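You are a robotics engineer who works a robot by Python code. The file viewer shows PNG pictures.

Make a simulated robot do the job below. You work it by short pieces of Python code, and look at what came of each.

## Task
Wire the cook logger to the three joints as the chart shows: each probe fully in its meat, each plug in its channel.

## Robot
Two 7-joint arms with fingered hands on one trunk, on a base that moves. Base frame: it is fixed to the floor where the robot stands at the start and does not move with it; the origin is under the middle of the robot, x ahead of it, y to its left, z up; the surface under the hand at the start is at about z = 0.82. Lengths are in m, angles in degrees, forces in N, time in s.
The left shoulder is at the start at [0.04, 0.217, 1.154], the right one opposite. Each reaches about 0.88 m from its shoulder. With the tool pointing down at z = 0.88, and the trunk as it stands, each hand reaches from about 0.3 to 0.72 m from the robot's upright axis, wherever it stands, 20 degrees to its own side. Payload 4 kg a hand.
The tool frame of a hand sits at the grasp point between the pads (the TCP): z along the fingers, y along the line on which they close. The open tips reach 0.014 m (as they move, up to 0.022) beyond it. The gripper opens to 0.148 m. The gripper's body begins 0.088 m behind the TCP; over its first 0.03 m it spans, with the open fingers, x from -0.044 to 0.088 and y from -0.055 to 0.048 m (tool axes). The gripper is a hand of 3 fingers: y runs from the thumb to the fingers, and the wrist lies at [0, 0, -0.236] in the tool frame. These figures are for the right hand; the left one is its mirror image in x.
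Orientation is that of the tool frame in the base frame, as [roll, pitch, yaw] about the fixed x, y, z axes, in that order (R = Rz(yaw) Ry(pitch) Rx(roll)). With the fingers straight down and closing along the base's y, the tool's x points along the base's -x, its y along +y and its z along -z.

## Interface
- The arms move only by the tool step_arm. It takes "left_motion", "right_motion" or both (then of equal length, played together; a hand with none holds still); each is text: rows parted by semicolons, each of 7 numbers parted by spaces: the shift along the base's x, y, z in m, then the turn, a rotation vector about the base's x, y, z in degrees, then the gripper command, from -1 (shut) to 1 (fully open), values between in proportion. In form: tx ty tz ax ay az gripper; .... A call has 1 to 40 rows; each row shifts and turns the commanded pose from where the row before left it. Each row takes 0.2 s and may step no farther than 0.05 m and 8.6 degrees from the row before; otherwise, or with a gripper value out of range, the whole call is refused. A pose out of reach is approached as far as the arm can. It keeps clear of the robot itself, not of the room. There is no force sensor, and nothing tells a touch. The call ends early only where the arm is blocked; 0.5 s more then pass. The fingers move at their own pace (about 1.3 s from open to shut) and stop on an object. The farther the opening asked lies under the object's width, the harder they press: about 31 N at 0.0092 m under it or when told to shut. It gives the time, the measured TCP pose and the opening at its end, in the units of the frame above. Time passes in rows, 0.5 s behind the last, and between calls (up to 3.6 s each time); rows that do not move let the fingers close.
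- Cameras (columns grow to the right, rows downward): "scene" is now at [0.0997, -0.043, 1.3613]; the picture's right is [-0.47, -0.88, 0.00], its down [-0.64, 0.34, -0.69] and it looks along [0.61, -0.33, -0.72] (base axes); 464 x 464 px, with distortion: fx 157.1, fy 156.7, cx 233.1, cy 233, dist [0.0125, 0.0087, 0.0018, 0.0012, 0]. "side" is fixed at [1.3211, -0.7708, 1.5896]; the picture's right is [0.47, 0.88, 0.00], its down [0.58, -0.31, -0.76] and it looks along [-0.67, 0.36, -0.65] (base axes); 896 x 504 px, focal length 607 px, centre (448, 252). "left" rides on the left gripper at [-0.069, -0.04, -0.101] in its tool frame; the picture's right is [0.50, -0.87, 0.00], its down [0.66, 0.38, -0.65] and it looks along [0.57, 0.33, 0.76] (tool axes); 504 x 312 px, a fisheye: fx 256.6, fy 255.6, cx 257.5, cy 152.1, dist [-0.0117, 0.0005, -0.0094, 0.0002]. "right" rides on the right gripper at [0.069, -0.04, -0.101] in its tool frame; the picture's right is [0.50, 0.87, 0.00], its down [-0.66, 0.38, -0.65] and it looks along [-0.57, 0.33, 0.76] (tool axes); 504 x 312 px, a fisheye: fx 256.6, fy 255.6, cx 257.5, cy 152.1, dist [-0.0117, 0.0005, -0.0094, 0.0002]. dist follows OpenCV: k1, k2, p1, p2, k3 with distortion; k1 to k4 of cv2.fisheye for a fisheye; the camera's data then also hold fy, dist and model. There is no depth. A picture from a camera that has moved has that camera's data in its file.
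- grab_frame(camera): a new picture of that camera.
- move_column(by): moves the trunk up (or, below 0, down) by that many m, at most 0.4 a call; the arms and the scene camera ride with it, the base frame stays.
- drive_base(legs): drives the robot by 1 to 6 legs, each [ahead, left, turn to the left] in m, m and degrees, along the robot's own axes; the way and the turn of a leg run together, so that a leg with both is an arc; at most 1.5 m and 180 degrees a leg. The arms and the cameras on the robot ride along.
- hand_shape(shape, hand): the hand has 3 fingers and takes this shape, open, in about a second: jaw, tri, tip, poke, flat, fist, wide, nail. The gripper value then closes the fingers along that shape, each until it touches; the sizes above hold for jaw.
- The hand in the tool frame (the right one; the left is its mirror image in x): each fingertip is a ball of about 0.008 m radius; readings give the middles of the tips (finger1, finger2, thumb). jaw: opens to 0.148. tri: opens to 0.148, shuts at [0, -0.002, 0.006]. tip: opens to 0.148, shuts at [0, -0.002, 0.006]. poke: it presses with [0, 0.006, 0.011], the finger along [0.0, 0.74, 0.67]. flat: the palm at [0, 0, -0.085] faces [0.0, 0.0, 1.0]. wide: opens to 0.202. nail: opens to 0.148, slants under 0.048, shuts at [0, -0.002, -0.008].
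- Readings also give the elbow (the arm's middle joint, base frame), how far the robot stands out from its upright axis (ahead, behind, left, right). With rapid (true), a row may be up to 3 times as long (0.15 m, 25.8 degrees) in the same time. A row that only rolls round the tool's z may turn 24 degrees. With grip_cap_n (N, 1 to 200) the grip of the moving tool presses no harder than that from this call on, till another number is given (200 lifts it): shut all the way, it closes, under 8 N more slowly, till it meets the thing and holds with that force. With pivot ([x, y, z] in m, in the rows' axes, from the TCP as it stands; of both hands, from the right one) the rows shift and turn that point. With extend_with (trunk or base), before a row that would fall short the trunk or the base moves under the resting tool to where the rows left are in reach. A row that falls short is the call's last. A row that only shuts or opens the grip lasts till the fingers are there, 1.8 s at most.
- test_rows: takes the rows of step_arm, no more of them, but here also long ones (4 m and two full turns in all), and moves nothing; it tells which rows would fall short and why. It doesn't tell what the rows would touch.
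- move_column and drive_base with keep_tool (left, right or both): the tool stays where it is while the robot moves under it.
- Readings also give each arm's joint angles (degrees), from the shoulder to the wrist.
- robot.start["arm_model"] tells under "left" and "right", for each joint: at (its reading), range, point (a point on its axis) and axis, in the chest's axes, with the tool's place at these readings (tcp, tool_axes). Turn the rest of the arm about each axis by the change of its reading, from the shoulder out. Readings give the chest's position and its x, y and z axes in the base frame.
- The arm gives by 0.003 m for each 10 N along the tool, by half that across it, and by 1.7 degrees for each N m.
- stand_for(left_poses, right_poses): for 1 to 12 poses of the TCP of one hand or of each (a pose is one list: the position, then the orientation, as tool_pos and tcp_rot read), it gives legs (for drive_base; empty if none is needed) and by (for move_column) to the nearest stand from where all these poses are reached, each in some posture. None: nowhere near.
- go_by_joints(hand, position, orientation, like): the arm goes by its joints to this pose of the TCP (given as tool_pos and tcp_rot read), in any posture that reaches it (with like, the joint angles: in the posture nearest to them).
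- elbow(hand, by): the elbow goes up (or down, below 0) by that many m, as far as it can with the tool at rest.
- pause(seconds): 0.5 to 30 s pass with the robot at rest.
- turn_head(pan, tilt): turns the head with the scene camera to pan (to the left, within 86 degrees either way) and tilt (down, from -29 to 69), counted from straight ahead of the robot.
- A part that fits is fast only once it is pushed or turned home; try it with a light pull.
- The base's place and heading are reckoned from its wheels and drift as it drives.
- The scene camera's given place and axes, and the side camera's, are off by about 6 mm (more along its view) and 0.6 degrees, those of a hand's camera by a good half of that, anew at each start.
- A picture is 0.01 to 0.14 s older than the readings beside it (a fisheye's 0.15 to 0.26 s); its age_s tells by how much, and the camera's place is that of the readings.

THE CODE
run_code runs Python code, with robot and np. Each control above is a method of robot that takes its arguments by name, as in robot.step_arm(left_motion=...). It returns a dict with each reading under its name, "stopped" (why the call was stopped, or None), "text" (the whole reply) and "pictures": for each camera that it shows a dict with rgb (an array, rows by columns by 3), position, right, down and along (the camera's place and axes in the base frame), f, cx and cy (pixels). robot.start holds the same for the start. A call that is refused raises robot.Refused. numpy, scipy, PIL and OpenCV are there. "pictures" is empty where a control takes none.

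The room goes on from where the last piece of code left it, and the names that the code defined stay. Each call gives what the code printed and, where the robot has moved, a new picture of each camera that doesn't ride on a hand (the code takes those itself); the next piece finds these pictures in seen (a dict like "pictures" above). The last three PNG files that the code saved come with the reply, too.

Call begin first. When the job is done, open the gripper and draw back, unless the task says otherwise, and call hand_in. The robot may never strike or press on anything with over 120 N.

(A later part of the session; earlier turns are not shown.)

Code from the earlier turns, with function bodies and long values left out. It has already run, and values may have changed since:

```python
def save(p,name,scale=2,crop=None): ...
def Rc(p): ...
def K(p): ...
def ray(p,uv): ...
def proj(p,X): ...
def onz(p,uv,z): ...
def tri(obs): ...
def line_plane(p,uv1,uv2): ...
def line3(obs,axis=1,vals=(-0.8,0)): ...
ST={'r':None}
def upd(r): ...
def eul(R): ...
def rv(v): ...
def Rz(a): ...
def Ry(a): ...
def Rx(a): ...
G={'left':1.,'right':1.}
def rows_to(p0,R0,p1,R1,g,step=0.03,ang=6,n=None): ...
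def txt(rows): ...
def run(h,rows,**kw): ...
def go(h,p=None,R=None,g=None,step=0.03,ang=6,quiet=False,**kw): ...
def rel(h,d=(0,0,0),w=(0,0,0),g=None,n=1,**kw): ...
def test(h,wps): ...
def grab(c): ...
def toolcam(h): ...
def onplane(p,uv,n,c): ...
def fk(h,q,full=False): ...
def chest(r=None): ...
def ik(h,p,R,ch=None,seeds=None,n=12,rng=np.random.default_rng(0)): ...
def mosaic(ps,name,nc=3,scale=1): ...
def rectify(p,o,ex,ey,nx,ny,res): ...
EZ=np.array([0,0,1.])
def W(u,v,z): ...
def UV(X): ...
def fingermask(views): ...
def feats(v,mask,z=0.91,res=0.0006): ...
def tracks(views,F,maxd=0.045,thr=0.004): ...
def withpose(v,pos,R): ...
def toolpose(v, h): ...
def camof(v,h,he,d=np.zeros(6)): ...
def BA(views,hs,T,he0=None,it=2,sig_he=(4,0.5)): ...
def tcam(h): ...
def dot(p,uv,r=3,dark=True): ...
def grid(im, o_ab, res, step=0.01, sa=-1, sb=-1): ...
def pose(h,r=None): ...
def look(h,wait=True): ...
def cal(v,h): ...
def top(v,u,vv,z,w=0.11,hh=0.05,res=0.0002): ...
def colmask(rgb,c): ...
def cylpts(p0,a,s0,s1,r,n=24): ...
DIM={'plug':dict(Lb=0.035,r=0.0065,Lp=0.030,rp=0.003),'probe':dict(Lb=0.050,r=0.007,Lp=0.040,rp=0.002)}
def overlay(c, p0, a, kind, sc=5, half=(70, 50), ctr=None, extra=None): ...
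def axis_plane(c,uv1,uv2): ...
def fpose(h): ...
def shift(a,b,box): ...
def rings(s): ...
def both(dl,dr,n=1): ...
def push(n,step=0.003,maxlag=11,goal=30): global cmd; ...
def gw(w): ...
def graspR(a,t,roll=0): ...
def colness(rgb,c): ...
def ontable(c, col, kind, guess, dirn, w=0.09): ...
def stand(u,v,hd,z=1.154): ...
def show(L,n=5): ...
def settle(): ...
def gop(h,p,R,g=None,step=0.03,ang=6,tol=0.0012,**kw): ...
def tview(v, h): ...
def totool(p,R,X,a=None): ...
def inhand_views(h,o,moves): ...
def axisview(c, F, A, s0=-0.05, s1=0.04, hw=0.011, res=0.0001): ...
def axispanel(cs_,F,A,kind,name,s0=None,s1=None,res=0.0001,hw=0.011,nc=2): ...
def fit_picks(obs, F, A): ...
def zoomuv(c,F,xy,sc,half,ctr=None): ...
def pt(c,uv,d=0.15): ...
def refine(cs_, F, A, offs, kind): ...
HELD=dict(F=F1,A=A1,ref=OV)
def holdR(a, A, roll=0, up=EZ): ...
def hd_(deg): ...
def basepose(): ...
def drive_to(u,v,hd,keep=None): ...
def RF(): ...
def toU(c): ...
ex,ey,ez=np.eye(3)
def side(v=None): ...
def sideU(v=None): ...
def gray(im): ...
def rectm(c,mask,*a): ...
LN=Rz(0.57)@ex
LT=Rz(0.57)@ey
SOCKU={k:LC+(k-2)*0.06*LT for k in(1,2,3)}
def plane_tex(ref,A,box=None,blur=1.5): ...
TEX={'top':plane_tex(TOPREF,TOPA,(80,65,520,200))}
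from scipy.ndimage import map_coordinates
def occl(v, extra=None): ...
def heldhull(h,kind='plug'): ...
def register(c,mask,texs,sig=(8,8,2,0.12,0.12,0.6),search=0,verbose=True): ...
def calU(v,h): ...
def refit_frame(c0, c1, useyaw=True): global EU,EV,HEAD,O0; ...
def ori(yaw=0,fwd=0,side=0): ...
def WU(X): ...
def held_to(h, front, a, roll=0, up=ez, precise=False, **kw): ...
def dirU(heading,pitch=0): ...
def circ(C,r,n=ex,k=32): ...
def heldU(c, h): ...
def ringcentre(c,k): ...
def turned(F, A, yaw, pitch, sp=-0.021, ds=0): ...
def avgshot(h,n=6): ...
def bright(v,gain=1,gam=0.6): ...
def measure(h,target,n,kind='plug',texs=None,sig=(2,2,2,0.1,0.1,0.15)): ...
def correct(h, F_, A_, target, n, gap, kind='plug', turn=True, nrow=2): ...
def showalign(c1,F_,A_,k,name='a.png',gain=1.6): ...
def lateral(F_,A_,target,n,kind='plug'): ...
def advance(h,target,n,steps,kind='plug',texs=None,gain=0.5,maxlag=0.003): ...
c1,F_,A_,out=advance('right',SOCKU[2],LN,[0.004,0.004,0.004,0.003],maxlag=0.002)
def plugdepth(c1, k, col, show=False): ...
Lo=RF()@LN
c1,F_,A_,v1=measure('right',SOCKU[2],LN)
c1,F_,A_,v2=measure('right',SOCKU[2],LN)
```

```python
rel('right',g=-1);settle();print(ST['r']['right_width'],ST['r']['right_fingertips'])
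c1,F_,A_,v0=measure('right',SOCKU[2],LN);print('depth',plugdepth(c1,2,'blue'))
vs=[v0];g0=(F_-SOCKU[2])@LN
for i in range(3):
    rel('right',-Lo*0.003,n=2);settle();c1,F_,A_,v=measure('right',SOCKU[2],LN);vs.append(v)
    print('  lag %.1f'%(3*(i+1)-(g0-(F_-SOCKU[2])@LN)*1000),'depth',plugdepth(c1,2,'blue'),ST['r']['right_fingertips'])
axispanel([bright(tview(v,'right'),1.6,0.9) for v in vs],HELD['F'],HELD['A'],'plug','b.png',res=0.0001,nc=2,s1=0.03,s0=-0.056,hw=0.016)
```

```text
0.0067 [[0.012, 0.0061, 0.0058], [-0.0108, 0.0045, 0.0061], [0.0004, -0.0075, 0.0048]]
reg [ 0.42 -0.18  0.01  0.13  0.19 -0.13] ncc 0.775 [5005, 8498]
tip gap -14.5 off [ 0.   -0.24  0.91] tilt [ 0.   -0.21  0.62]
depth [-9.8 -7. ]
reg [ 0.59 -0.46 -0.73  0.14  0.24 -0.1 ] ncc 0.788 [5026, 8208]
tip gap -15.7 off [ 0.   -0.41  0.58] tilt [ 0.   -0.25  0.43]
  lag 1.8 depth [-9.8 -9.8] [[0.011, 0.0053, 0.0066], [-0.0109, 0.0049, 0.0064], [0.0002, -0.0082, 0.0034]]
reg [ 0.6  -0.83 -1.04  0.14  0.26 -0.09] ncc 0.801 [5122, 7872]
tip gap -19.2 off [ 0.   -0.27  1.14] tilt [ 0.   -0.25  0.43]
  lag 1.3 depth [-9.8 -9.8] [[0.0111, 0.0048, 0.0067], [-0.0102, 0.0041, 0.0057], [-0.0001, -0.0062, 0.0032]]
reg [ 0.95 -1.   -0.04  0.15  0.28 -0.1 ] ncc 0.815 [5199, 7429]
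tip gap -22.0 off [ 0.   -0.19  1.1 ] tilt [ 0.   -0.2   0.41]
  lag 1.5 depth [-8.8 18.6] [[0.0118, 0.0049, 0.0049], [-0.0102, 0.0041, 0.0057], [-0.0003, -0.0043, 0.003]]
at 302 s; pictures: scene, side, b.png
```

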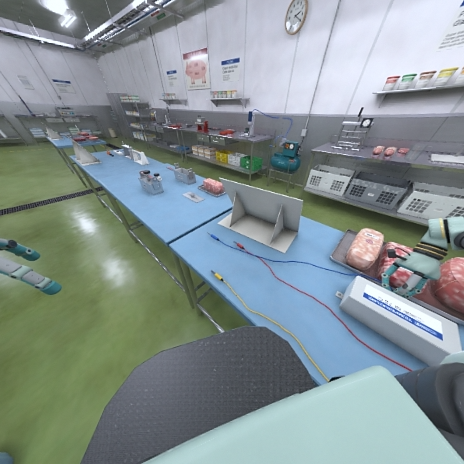

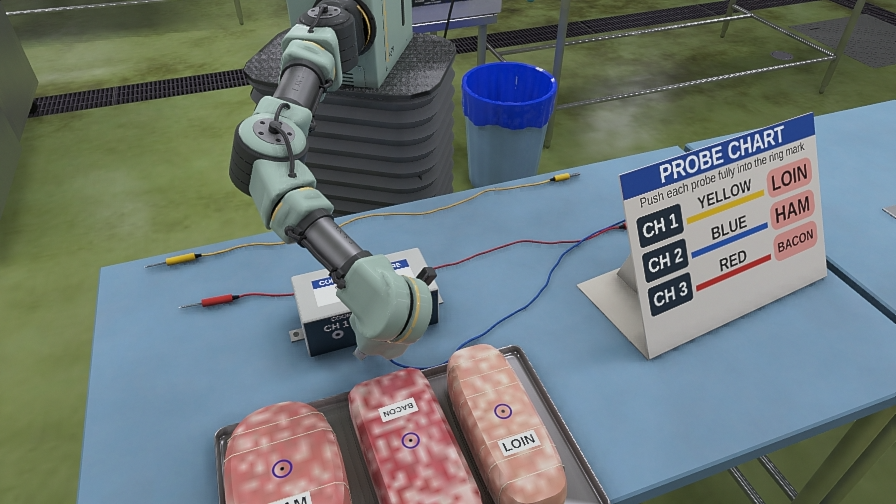

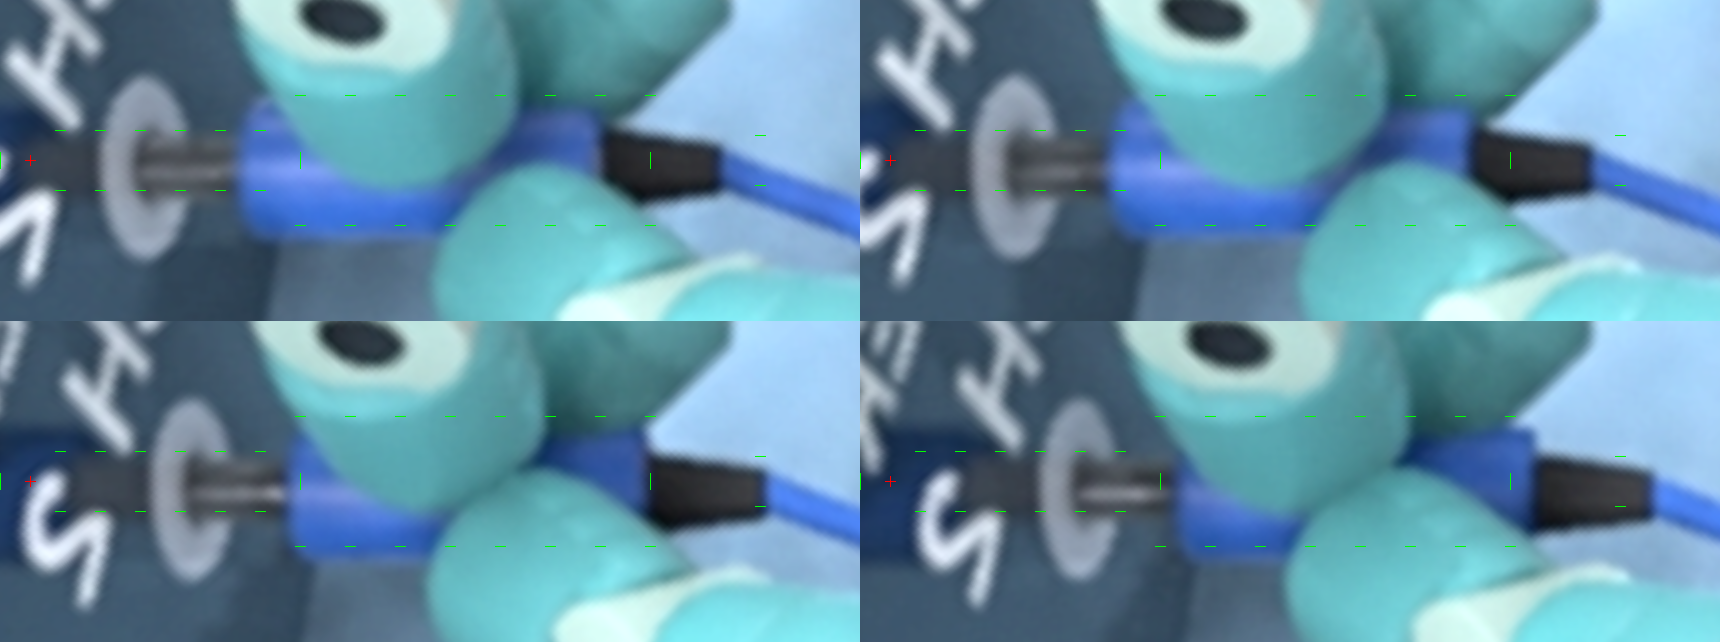

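```python
def plugdepth(c1,k,col):
    # from where the dark strain relief begins, seen on its near side
    s=np.arange(0.028,0.075,0.0002);d=SOCKU[k]+0.04*LN-c1['position'];f=-(d-LN*(d@LN));f/=np.linalg.norm(f)
    X_=SOCKU[k]+s[:,None]*LN+f*0.0045;uv=proj(c1,X_);mx=c1['rgb'].max(-1).astype(float);cm=colness(c1['rgb'],col)
    dark=(map_coordinates(mx,[uv[:,1],uv[:,0]],order=1)<75)&(map_coordinates(cm,[uv[:,1],uv[:,0]],order=1)<0.22)
    i=np.nonzero(dark)[0]
    return None if len(i)<10 else (round((0.065-s[i.min()])*1000,1),round((0.076-s[i.max()])*1000,1))
rel('right',g=gw(0.020));settle();c1,F_,A_,v=measure('right',SOCKU[2],LN)
correct('right',F_,A_,SOCKU[2]-0.004*ez,LN,-0.017,turn=False)
c1,F_,A_,va=measure('right',SOCKU[2],LN);print('depth',plugdepth(c1,2,'blue'))
rel('right',g=-1);settle();print(ST['r']['right_width'],ST['r']['right_fingertips'])
c1,F_,A_,v0=measure('right',SOCKU[2],LN);print('depth',plugdepth(c1,2,'blue'))
vs=[v0];g0=(F_-SOCKU[2])@LN
for i in range(3):
    rel('right',-Lo*0.003,n=2);settle();c1,F_,A_,v=measure('right',SOCKU[2],LN);vs.append(v)
    print('  lag %.1f'%(3*(i+1)-(g0-(F_-SOCKU[2])@LN)*1000),'depth',plugdepth(c1,2,'blue'),ST['r']['right_fingertips'])
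axispanel([bright(tview(v,'right'),1.6,0.9) for v in vs],HELD['F'],HELD['A'],'plug','b.png',res=0.0001,nc=2,s1=0.03,s0=-0.056,hw=0.016)
```

```text
reg [ 0.09  0.01 -0.91  0.12  0.23  0.03] ncc 0.902 [5258, 5146]
tip gap -24.3 off [ 0.   -0.09 -0.04] tilt [ 0.   -0.25  0.64]
reg [ 0.03 -1.15 -0.36  0.08  0.24 -0.05] ncc 0.869 [5048, 5177]
tip gap -16.8 off [ 0.   -0.2  -3.34] tilt [ 0.   -0.2   0.63]
depth (np.float64(18.4), np.float64(19.2))
0.0145 [[0.0126, 0.0071, 0.0066], [-0.012, 0.0074, 0.0057], [-0.0001, -0.0144, 0.0051]]
reg [-0.7  -0.68 -0.91  0.11  0.2  -0.1 ] ncc 0.826 [5066, 6217]
tip gap -17.1 off [-0.    0.01 -2.46] tilt [ 0.   -0.18  0.82]
depth (np.float64(18.6), np.float64(19.2))
reg [-0.35 -0.76 -0.15  0.16  0.23 -0.11] ncc 0.830 [5102, 6234]
tip gap -18.5 off [ 0.   -0.02 -2.03] tilt [ 0.   -0.21  0.8 ]
  lag 1.6 depth (np.float64(18.4), np.float64(19.4)) [[0.0134, 0.0078, 0.0061], [-0.0123, 0.0084, 0.0061], [0.0001, -0.0128, 0.005]]
reg [ 1.11 -0.7  -0.02  0.13  0.22 -0.1 ] ncc 0.850 [5147, 5736]
tip gap -20.7 off [ 0.   -0.18 -1.97] tilt [ 0.   -0.28  0.6 ]
  lag 2.4 depth (np.float64(18.4), np.float64(19.6)) [[0.0122, 0.0091, 0.0057], [-0.0131, 0.0093, 0.0057], [-0.0002, -0.0118, 0.0043]]
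reg [ 0.26 -0.76 -0.18  0.2   0.25 -0.15] ncc 0.855 [5192, 5607]
tip gap -22.3 off [ 0.   -0.25 -1.5 ] tilt [ 0.   -0.2   0.57]
  lag 3.7 depth (np.float64(18.8), np.float64(19.8)) [[0.0121, 0.0096, 0.0064], [-0.012, 0.0093, 0.0062], [0.0002, -0.0106, 0.0039]]
at 311 s; pictures: scene, side, b.png
```

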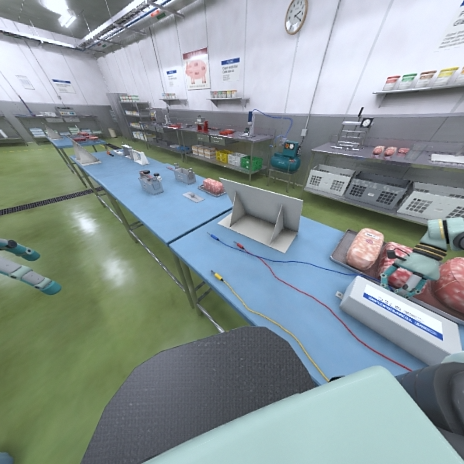

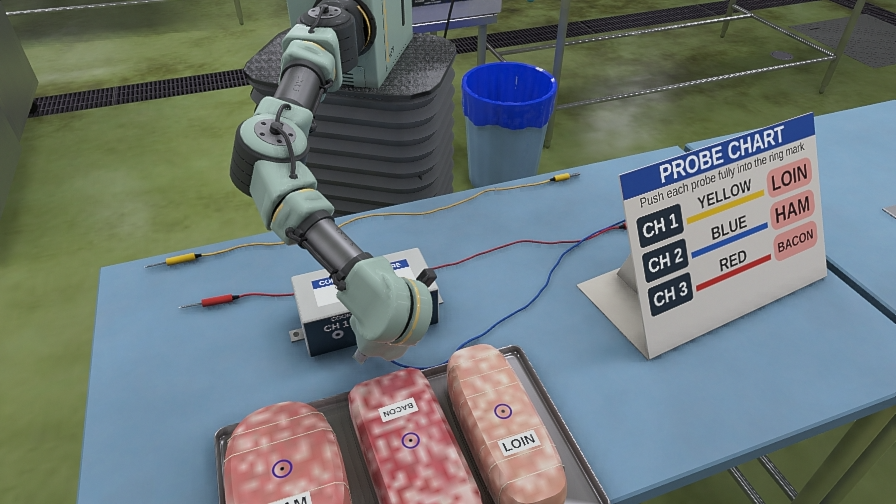

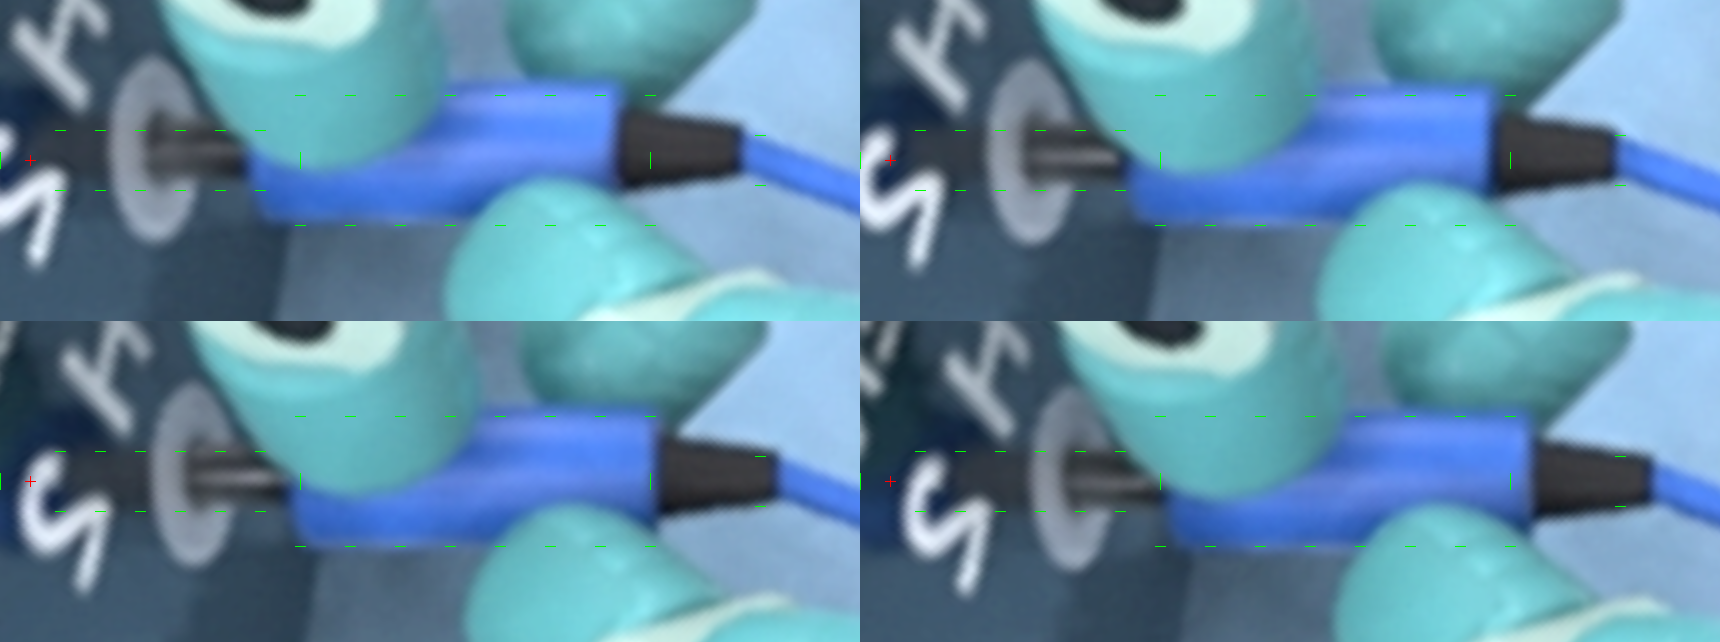

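```python
vs=[];cmdf=9
for d,up in[(0,0.0018),(0.002,0),(0.002,0.0005),(0.002,0)]:
    rel('right',-Lo*d+up*EZ,n=2);settle();c1,F_,A_,v=measure('right',SOCKU[2],LN);vs.append(v);cmdf+=d*1000
    lag=cmdf-(g0-(F_-SOCKU[2])@LN)*1000
    print('  lag %.1f'%lag,'depth',plugdepth(c1,2,'blue'),ST['r']['right_fingertips'])
    if lag>7: break
axispanel([bright(tview(v,'right'),1.6,0.9) for v in vs],HELD['F'],HELD['A'],'plug','b.png',res=0.0001,nc=2,s1=0.03,s0=-0.056,hw=0.016)
```

```text
reg [-0.05 -0.88  0.46  0.15  0.2  -0.13] ncc 0.879 [5236, 5356]
tip gap -24.0 off [ 0.   -0.28 -0.99] tilt [ 0.   -0.26  0.48]
  lag 2.1 depth (np.float64(19.6), np.float64(20.6)) [[0.0124, 0.009, 0.0067], [-0.012, 0.0093, 0.0062], [-0.0001, -0.0101, 0.0034]]
reg [ 0.45 -0.41 -0.78  0.11  0.19  0.01] ncc 0.876 [5270, 5513]
tip gap -25.0 off [ 0.   -0.18 -0.46] tilt [ 0.   -0.2   0.58]
  lag 3.0 depth (np.float64(19.8), np.float64(20.6)) [[0.0111, 0.0048, 0.004], [-0.0105, 0.0081, 0.0056], [-0.0001, -0.008, 0.0047]]
reg [ 1.07  0.11 -0.31  0.15  0.25 -0.11] ncc 0.884 [5359, 5034]
tip gap -27.8 off [-0.    0.16 -0.64] tilt [ 0.   -0.21  0.53]
  lag 2.3 depth (np.float64(19.8), np.float64(20.8)) [[0.0111, 0.0052, 0.005], [-0.0118, 0.0047, 0.0041], [0.0001, -0.0092, 0.0029]]
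reg [-0.16 -0.36 -0.55  0.16  0.29 -0.01] ncc 0.885 [5399, 5159]
tip gap -29.7 off [ 0.   -0.01 -0.87] tilt [ 0.   -0.24  0.45]
  lag 2.4 depth (np.float64(19.8), np.float64(21.0)) [[0.0111, 0.0052, 0.005], [-0.0118, 0.0047, 0.0041], [-0.0004, -0.01, 0.0027]]
at 317 s; pictures: scene, side, b.png
```

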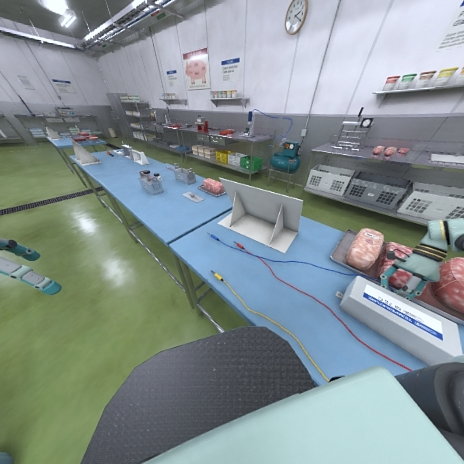

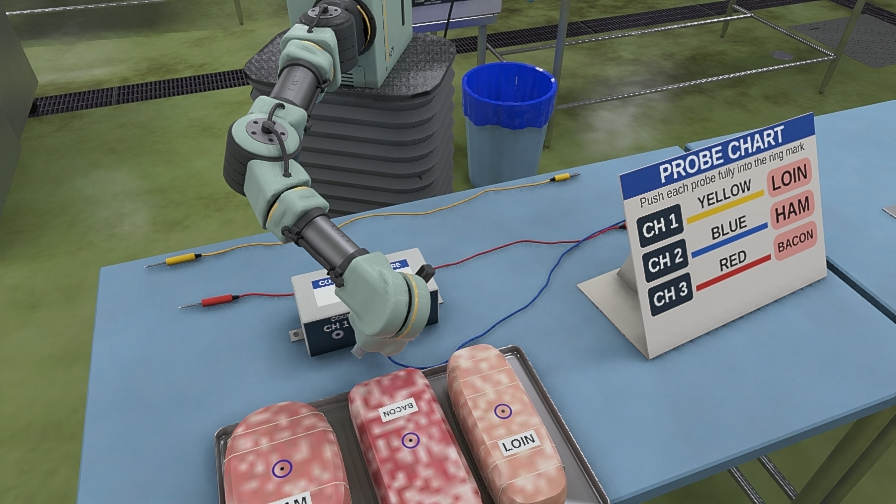

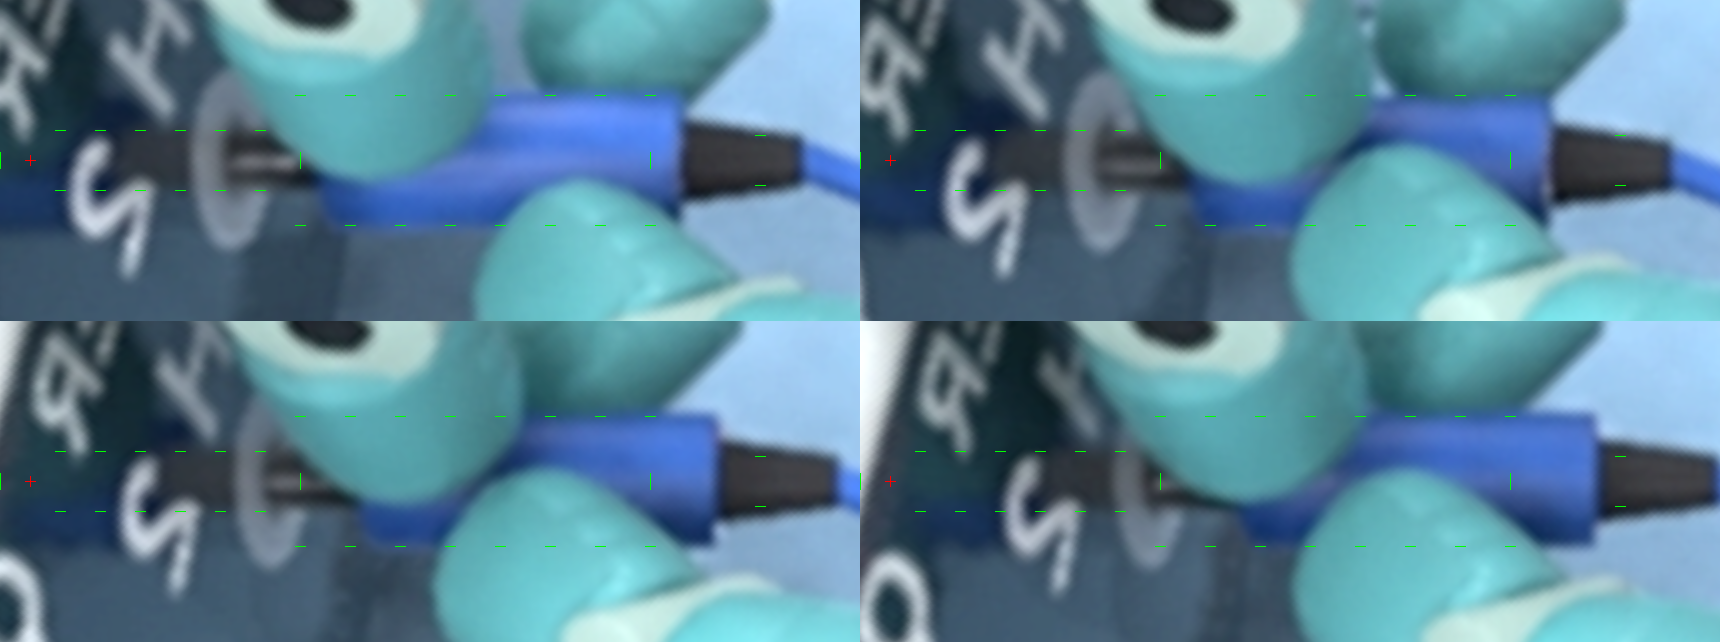

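```python
def toolU(c,h):
    t=tview(c,h);R=Rc(c)@Rc(t).T;return c['position']-R@t['position'],R
def moveU(h,c1,pU,RU_,step=0.006,ang=3,g=None):
    p0,R0=toolU(c1,h);g=G[h] if g is None else g
    r=run(h,rows_to(WU(p0),RF()@R0,WU(pU),RF()@RU_,g,step,ang));settle();return r
def reglog(h,kind='plug'):
    v=avgshot(h,3);c=calU(v,h);c1,x=register(c,occl(v,heldhull(h,kind)),[TEX['top'],TEX['face']],sig=(2,2,2,0.1,0.1,0.15),verbose=False);return c1,v
def pinchpos(c1,h,k,P=np.array([0,0.0057,0.006])):
    p,R=toolU(c1,h);e=p+R@P-SOCKU[k];return np.array([e@LN,e@LT,e[2]])*1000
def sockpanel(cs_,k,name,depth=0.02,nc=2):
    axispanel([bright(c,1.5,0.9) for c in cs_],SOCKU[k]+(0.03-depth)*LN,-LN,'plug',name,res=0.0001,nc=nc,s1=0.025,s0=-0.06,hw=0.016)
rel('right',Lo*0.003,n=2);rel('right',g=gw(0.020));settle();c1,v=reglog('right');print(pinchpos(c1,'right',2))
R45U=graspR(-LN,45);PP=np.array([0,0.0057,0.006])
tU=SOCKU[2]+0.0525*LN-0.001*ez-R45U@PP
print(test('right',[(WU(tU),RF()@R45U)]))
p0,R0=toolU(c1,'right')
moveU('right',c1,p0+0.012*LN,R0);c1,v=reglog('right')
moveU('right',c1,tU,R45U);c1,v=reglog('right');print(pinchpos(c1,'right',2))
moveU('right',c1,tU,R45U);c1,v=reglog('right');print(pinchpos(c1,'right',2),ST['r']['right_joint angles'],plugdepth(c1,2,'blue'))
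sockpanel([c1],2,'b.png',0.0205,1);save(c1,'a.png',2)
```

```text
[27.303  -1.0367 -0.083 ]
right hand would fall short: row 1 (row 1: the arm is stretched; short by 0.003 m and 1.0 degrees; the last pose is in reach with the trunk moved by -0.05 m; with extend_with the robot looks for a place from which the rows are in reach)
right fingertips at the last pose, as now bent (base frame): [[0.745, -0.573, 0.86], [0.74, -0.603, 0.86], [0.73, -0.586, 0.874]]
[52.3185  0.0282  0.0325]
[51.1422  0.5664 -0.4451] [73.8, 64.1, -127.0, 10.9, -114.7, 164.7, 104.7] (np.float64(19.2), np.float64(19.4))
at 324 s; pictures: scene, side, b.png, a.png
```

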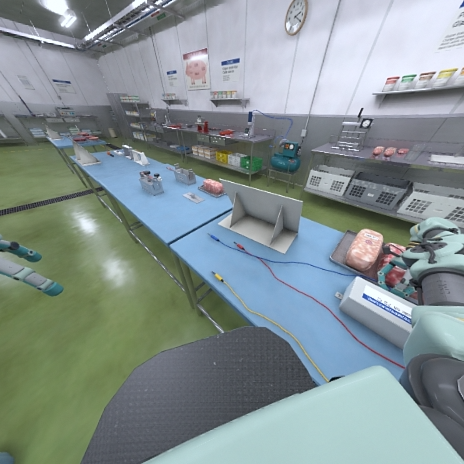

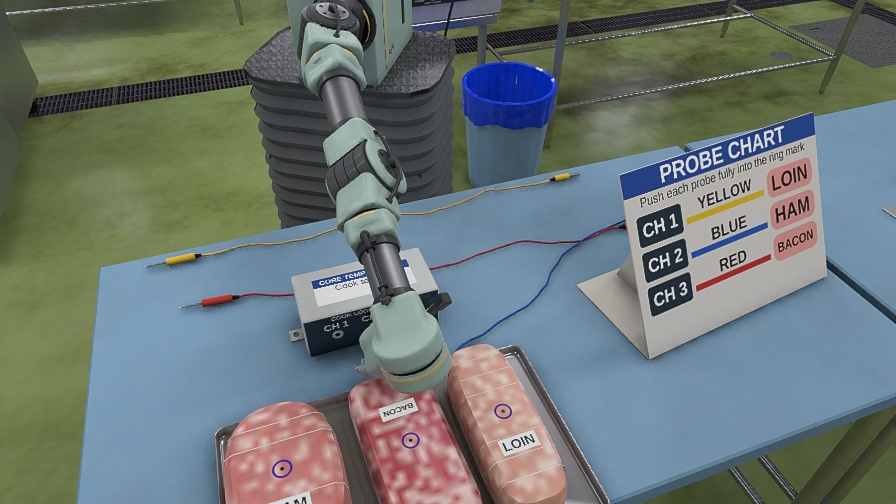

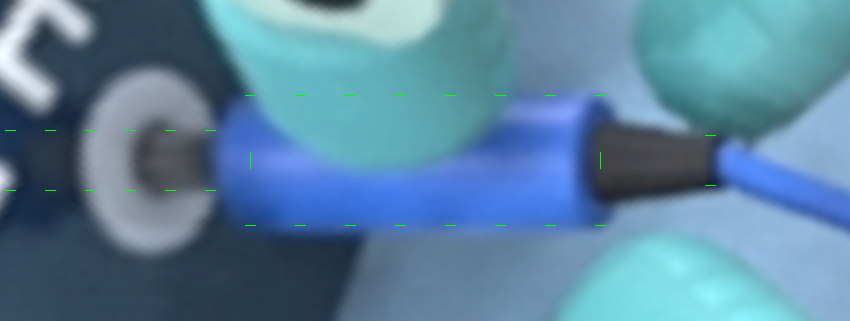

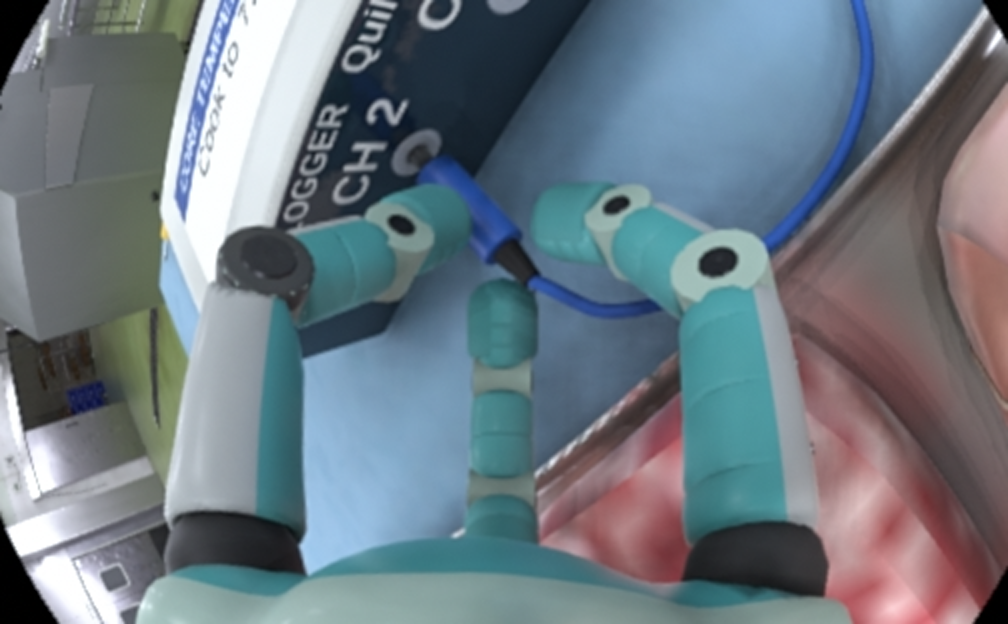

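```python
R41U=graspR(-LN,40);tU=SOCKU[2]+0.0525*LN-0.001*ez-R41U@PP
for i in range(3):
    moveU('right',c1,tU,R41U,ang=2);c1,v=reglog('right');e=pinchpos(c1,'right',2);print(e,ST['r']['right_joint angles'])
    if np.abs(e-[52.5,0,-1]).max()<0.7: break
e0=e.copy()
rel('right',g=-1);settle();c1,v=reglog('right');print(pinchpos(c1,'right',2)-e0,ST['r']['right_width'],ST['r']['right_fingertips'],plugdepth(c1,2,'blue'))
cs_=[c1];cm=np.zeros(3)
def pushstep(h,k,col,d,dz=0,dv=0):
    global cm,c1
    rel(h,RF()@(-LN*d+dz*ez+dv*LT)/1000,n=2);settle();c1,v=reglog(h);cm+=[-d,dv,dz];e=pinchpos(c1,h,k)
    print('at',e.round(1),'give',(e-e0-cm).round(1),'depth',plugdepth(c1,k,col),ST['r'][h+'_fingertips']);cs_.append(c1);return e-e0-cm
for i in range(3): gv=pushstep('right',2,'blue',2.5)
sockpanel(cs_,2,'b.png',0.0195)
```

```text
[52.531  -0.116  -0.4732] [80.0, 74.0, -112.3, 32.8, -111.0, 142.6, 136.5]
[-0.4109  0.0664  0.5658] 0.0084 [[0.0099, 0.0037, 0.0058], [-0.0094, 0.0054, 0.006], [-0.0006, -0.0102, 0.0042]] (np.float64(20.0), np.float64(19.0))
at [51.3  0.1  0.4] give [1.2 0.2 0.9] depth (np.float64(23.6), np.float64(19.2)) [[0.0099, 0.0037, 0.0058], [-0.0081, 0.0052, 0.0055], [-0.0006, -0.0102, 0.0042]]
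at [49.9  0.2  0.5] give [2.4 0.3 1. ] depth (np.float64(23.2), np.float64(19.2)) [[0.0087, 0.0049, 0.0043], [-0.0093, 0.0053, 0.0047], [-0.0002, -0.0105, 0.0038]]
at [48.8 -0.   0.7] give [3.8 0.1 1.2] depth (np.float64(24.0), np.float64(19.4)) [[0.0087, 0.0049, 0.0043], [-0.0084, 0.0064, 0.0062], [-0.0007, -0.0086, 0.004]]
at 331 s; pictures: scene, side, b.png
```

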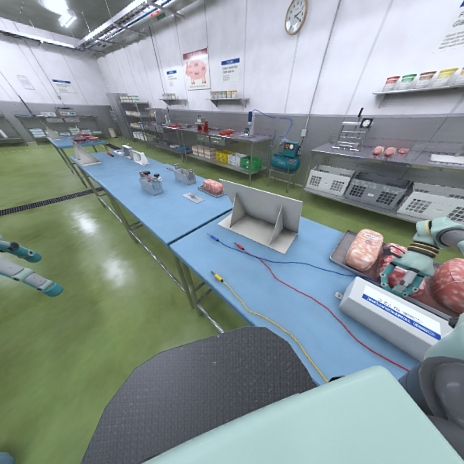

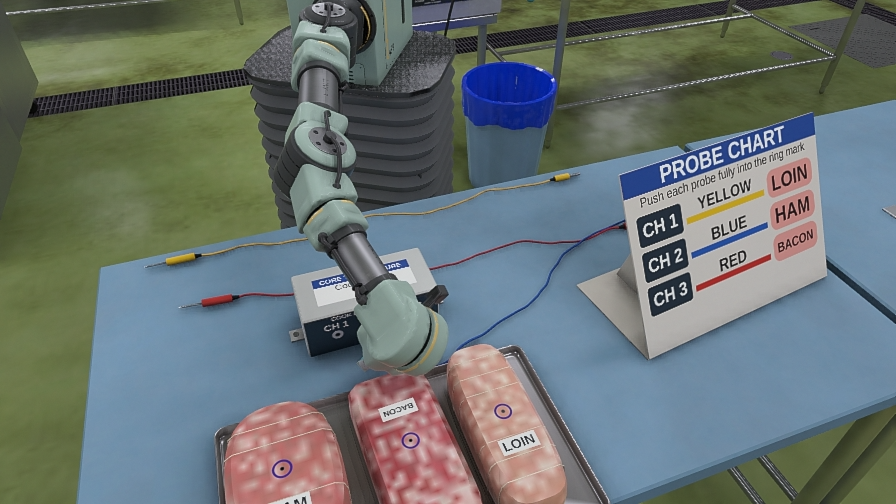

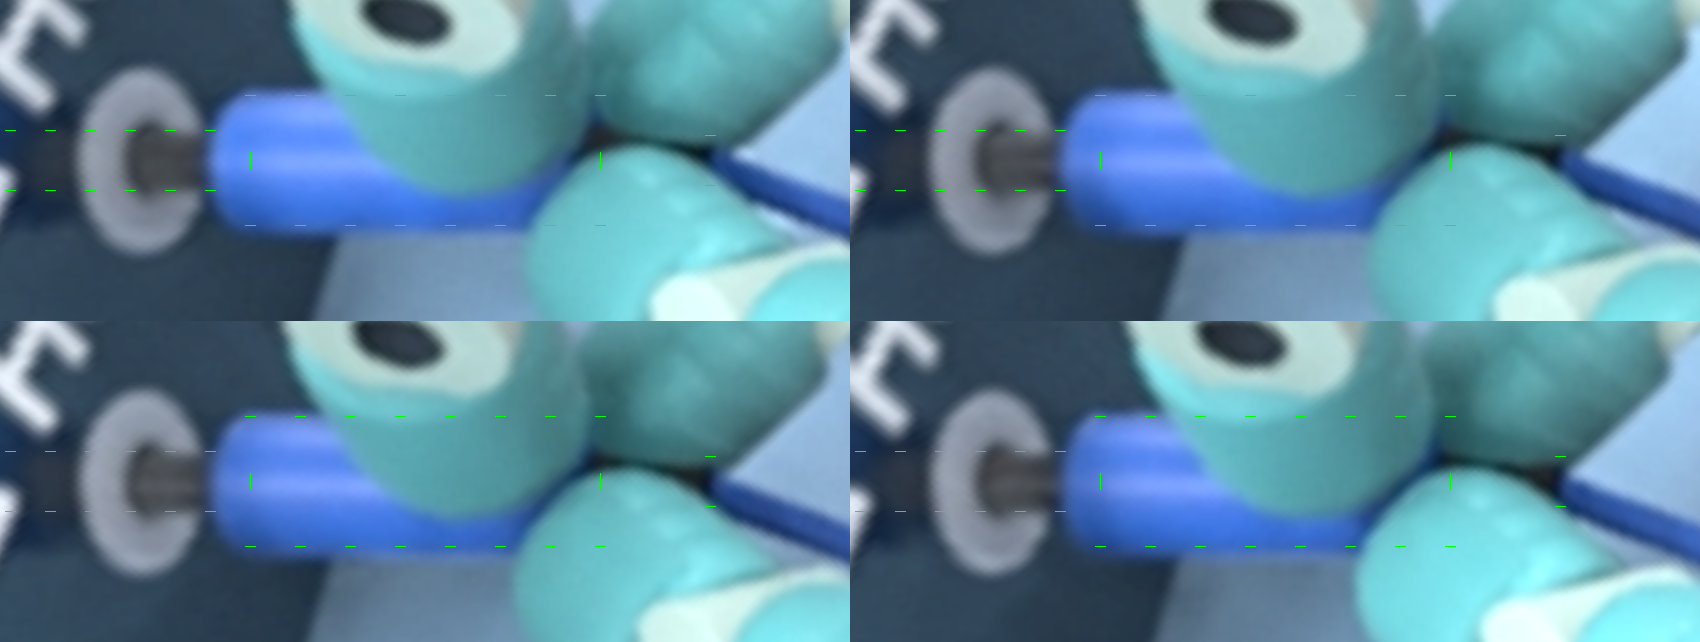

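```python
cs_=[]
for d,dz in[(0,0.8),(2,0),(2,-1.0),(2,1.0)]:
    gv=pushstep('right',2,'blue',d,dz)
    if gv[0]>7.5: break
sockpanel(cs_,2,'b.png',0.0195)
```

```text
at [48.6 -0.1  1.1] give [3.6 0.1 0.8] depth (np.float64(24.2), np.float64(19.6)) [[0.0081, 0.0056, 0.005], [-0.0084, 0.0064, 0.0062], [-0.0007, -0.0086, 0.004]]
at [47.9  0.2  1.6] give [4.9 0.4 1.3] depth (np.float64(24.6), np.float64(19.8)) [[0.0085, 0.0064, 0.0063], [-0.0093, 0.0074, 0.0051], [-0.0001, -0.0079, 0.0039]]
at [46.  -0.   1.1] give [5.  0.1 1.8] depth (np.float64(25.0), np.float64(20.4)) [[0.0091, 0.0076, 0.0052], [-0.0093, 0.0079, 0.0055], [0.0006, -0.0086, 0.0028]]
at [45.4  0.3  1.6] give [6.4 0.4 1.3] depth (np.float64(25.6), np.float64(20.6)) [[0.0084, 0.0083, 0.005], [-0.0094, 0.008, 0.0048], [-0.0003, -0.0072, 0.003]]
at 336 s; pictures: scene, side, b.png
```

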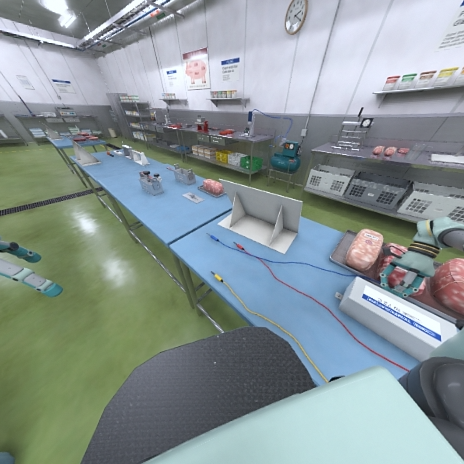

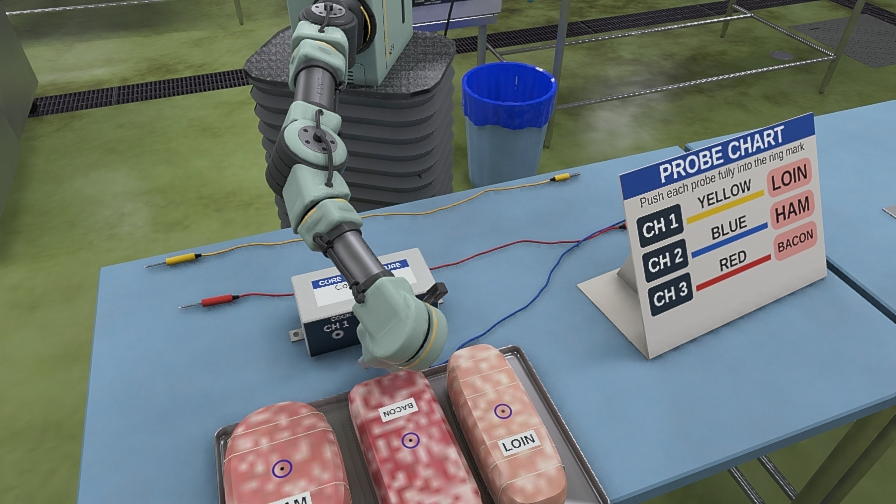

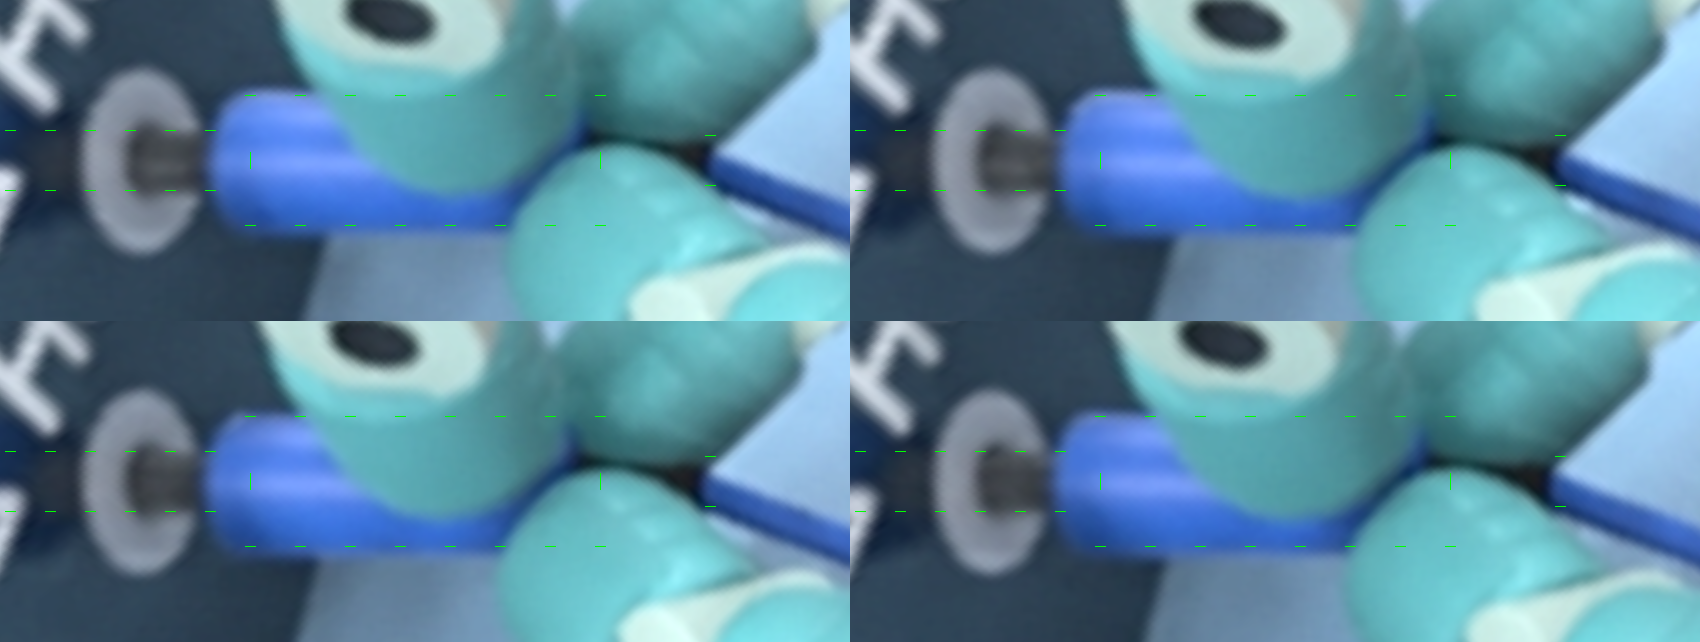

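```python
cs_=[]
for dz,dv in[(-1.5,0),(-1.5,0),(-1.0,0),(4,0),(1.5,0),(-2.5,1.2),(0,-2.4),(0,1.2)]:
    gv=pushstep('right',2,'blue',0,dz,dv)
sockpanel(cs_[1::2],2,'b.png',0.0195)
```

```text
at [45.4  0.1  1.1] give [6.4 0.2 2.3] depth (np.float64(24.8), np.float64(20.8)) [[0.0079, 0.0077, 0.0045], [-0.0094, 0.008, 0.0048], [0.0006, -0.0081, 0.0026]]
at [45.3  0.2  1.1] give [6.2 0.3 3.7] depth (np.float64(25.2), np.float64(20.8)) [[0.0079, 0.0077, 0.0045], [-0.0094, 0.008, 0.0048], [0.0006, -0.0081, 0.0026]]
at [45.2  0.4  0.8] give [6.2 0.5 4.4] depth (np.float64(25.2), np.float64(20.8)) [[0.0079, 0.0077, 0.0045], [-0.0094, 0.008, 0.0048], [0.0006, -0.0081, 0.0026]]
at [44.9  0.4  1.4] give [5.9 0.5 1.1] depth (np.float64(25.8), np.float64(21.2)) [[0.0079, 0.0077, 0.0045], [-0.0094, 0.008, 0.0048], [0.0, -0.0065, 0.0028]]
at [42.8  0.2  2. ] give [3.7 0.3 0.2] depth (np.float64(28.4), np.float64(24.2)) [[0.0081, 0.0073, 0.0066], [-0.0102, 0.0076, 0.0057], [0.0, -0.0065, 0.0028]]
at [42.9  0.7  1.1] give [ 3.9 -0.4  1.8] depth (np.float64(27.6), np.float64(24.4)) [[0.0074, 0.0058, 0.0054], [-0.0102, 0.0068, 0.006], [-0.0005, -0.0077, 0.0027]]
at [42.8  0.1  1.2] give [3.7 1.4 1.8] depth (np.float64(28.8), np.float64(24.4)) [[0.0079, 0.0069, 0.0047], [-0.0098, 0.0075, 0.0056], [-0.0005, -0.0077, 0.0027]]
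at [42.9  0.2  1.2] give [3.8 0.3 1.9] depth (np.float64(28.6), np.float64(24.4)) [[0.0078, 0.0059, 0.005], [-0.0098, 0.0075, 0.0056], [-0.0005, -0.0077, 0.0027]]
at 346 s; pictures: scene, side, b.png
```

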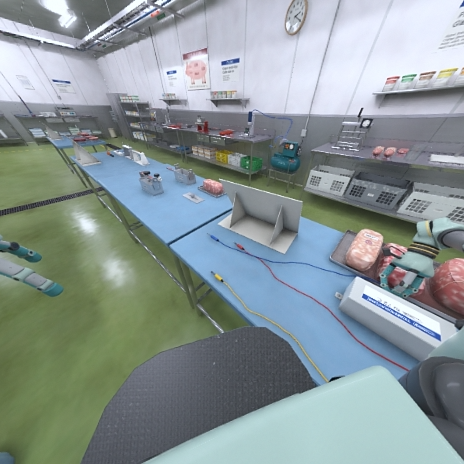

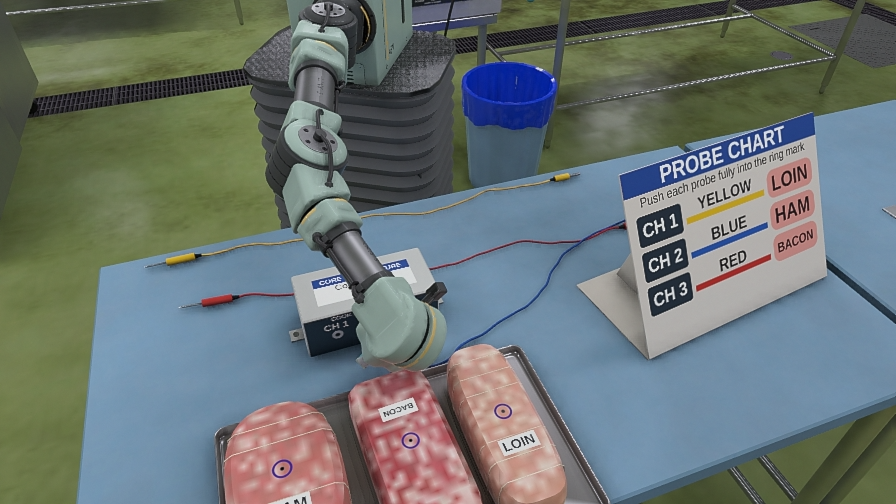

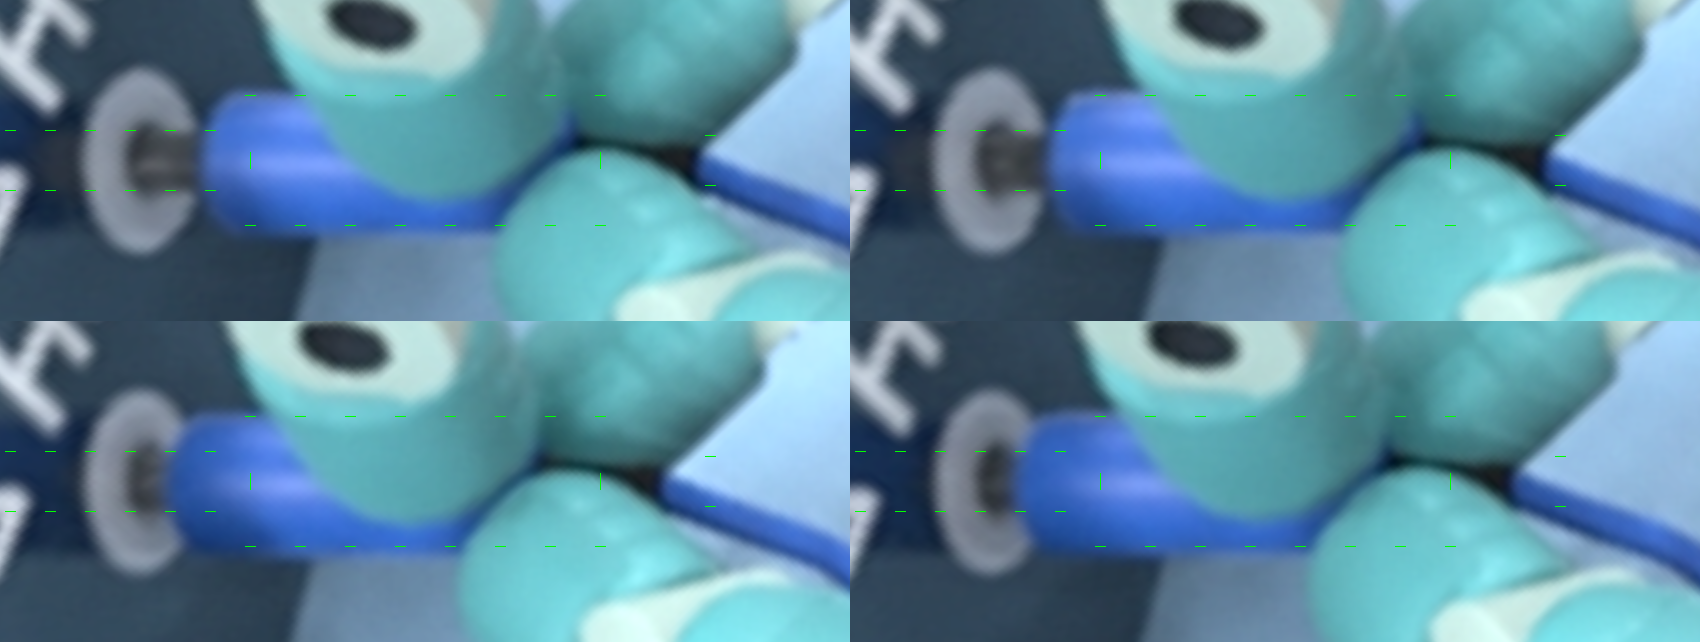

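```python
cs_=[]
for d,dz in[(0,2.0),(2,0.5),(2,0.5),(2,0),(2,0)]:
    gv=pushstep('right',2,'blue',d,dz)
    if gv[0]>7: break
sockpanel(cs_[-4:],2,'b.png',0.030)
```

```text
at [42.4 -0.1  1.8] give [3.4 0.1 0.5] depth (np.float64(29.2), np.float64(24.6)) [[0.0085, 0.0072, 0.0051], [-0.0091, 0.0072, 0.0063], [-0.0005, -0.0077, 0.0027]]
at [41.6 -0.2  2.3] give [ 4.6 -0.1  0.5] depth (np.float64(29.8), np.float64(25.2)) [[0.0085, 0.0072, 0.0051], [-0.0104, 0.0067, 0.0062], [-0.0004, -0.007, 0.0039]]
at [38.2 -0.2  2. ] give [ 3.1 -0.1 -0.3] depth (np.float64(33.0), np.float64(29.4)) [[0.008, 0.0076, 0.0062], [-0.0104, 0.0067, 0.0062], [-0.0004, -0.007, 0.0039]]
at [36.7 -0.   2. ] give [ 3.7  0.1 -0.3] depth (np.float64(34.2), np.float64(30.4)) [[0.008, 0.0076, 0.0062], [-0.0104, 0.0067, 0.0062], [-0.0004, -0.007, 0.0039]]
at [36.  -0.3  1.8] give [ 4.9 -0.2 -0.5] depth (np.float64(34.6), np.float64(30.4)) [[0.0084, 0.0072, 0.0045], [-0.01, 0.0081, 0.0063], [-0.0004, -0.007, 0.0039]]
at 353 s; pictures: scene, side, b.png
```

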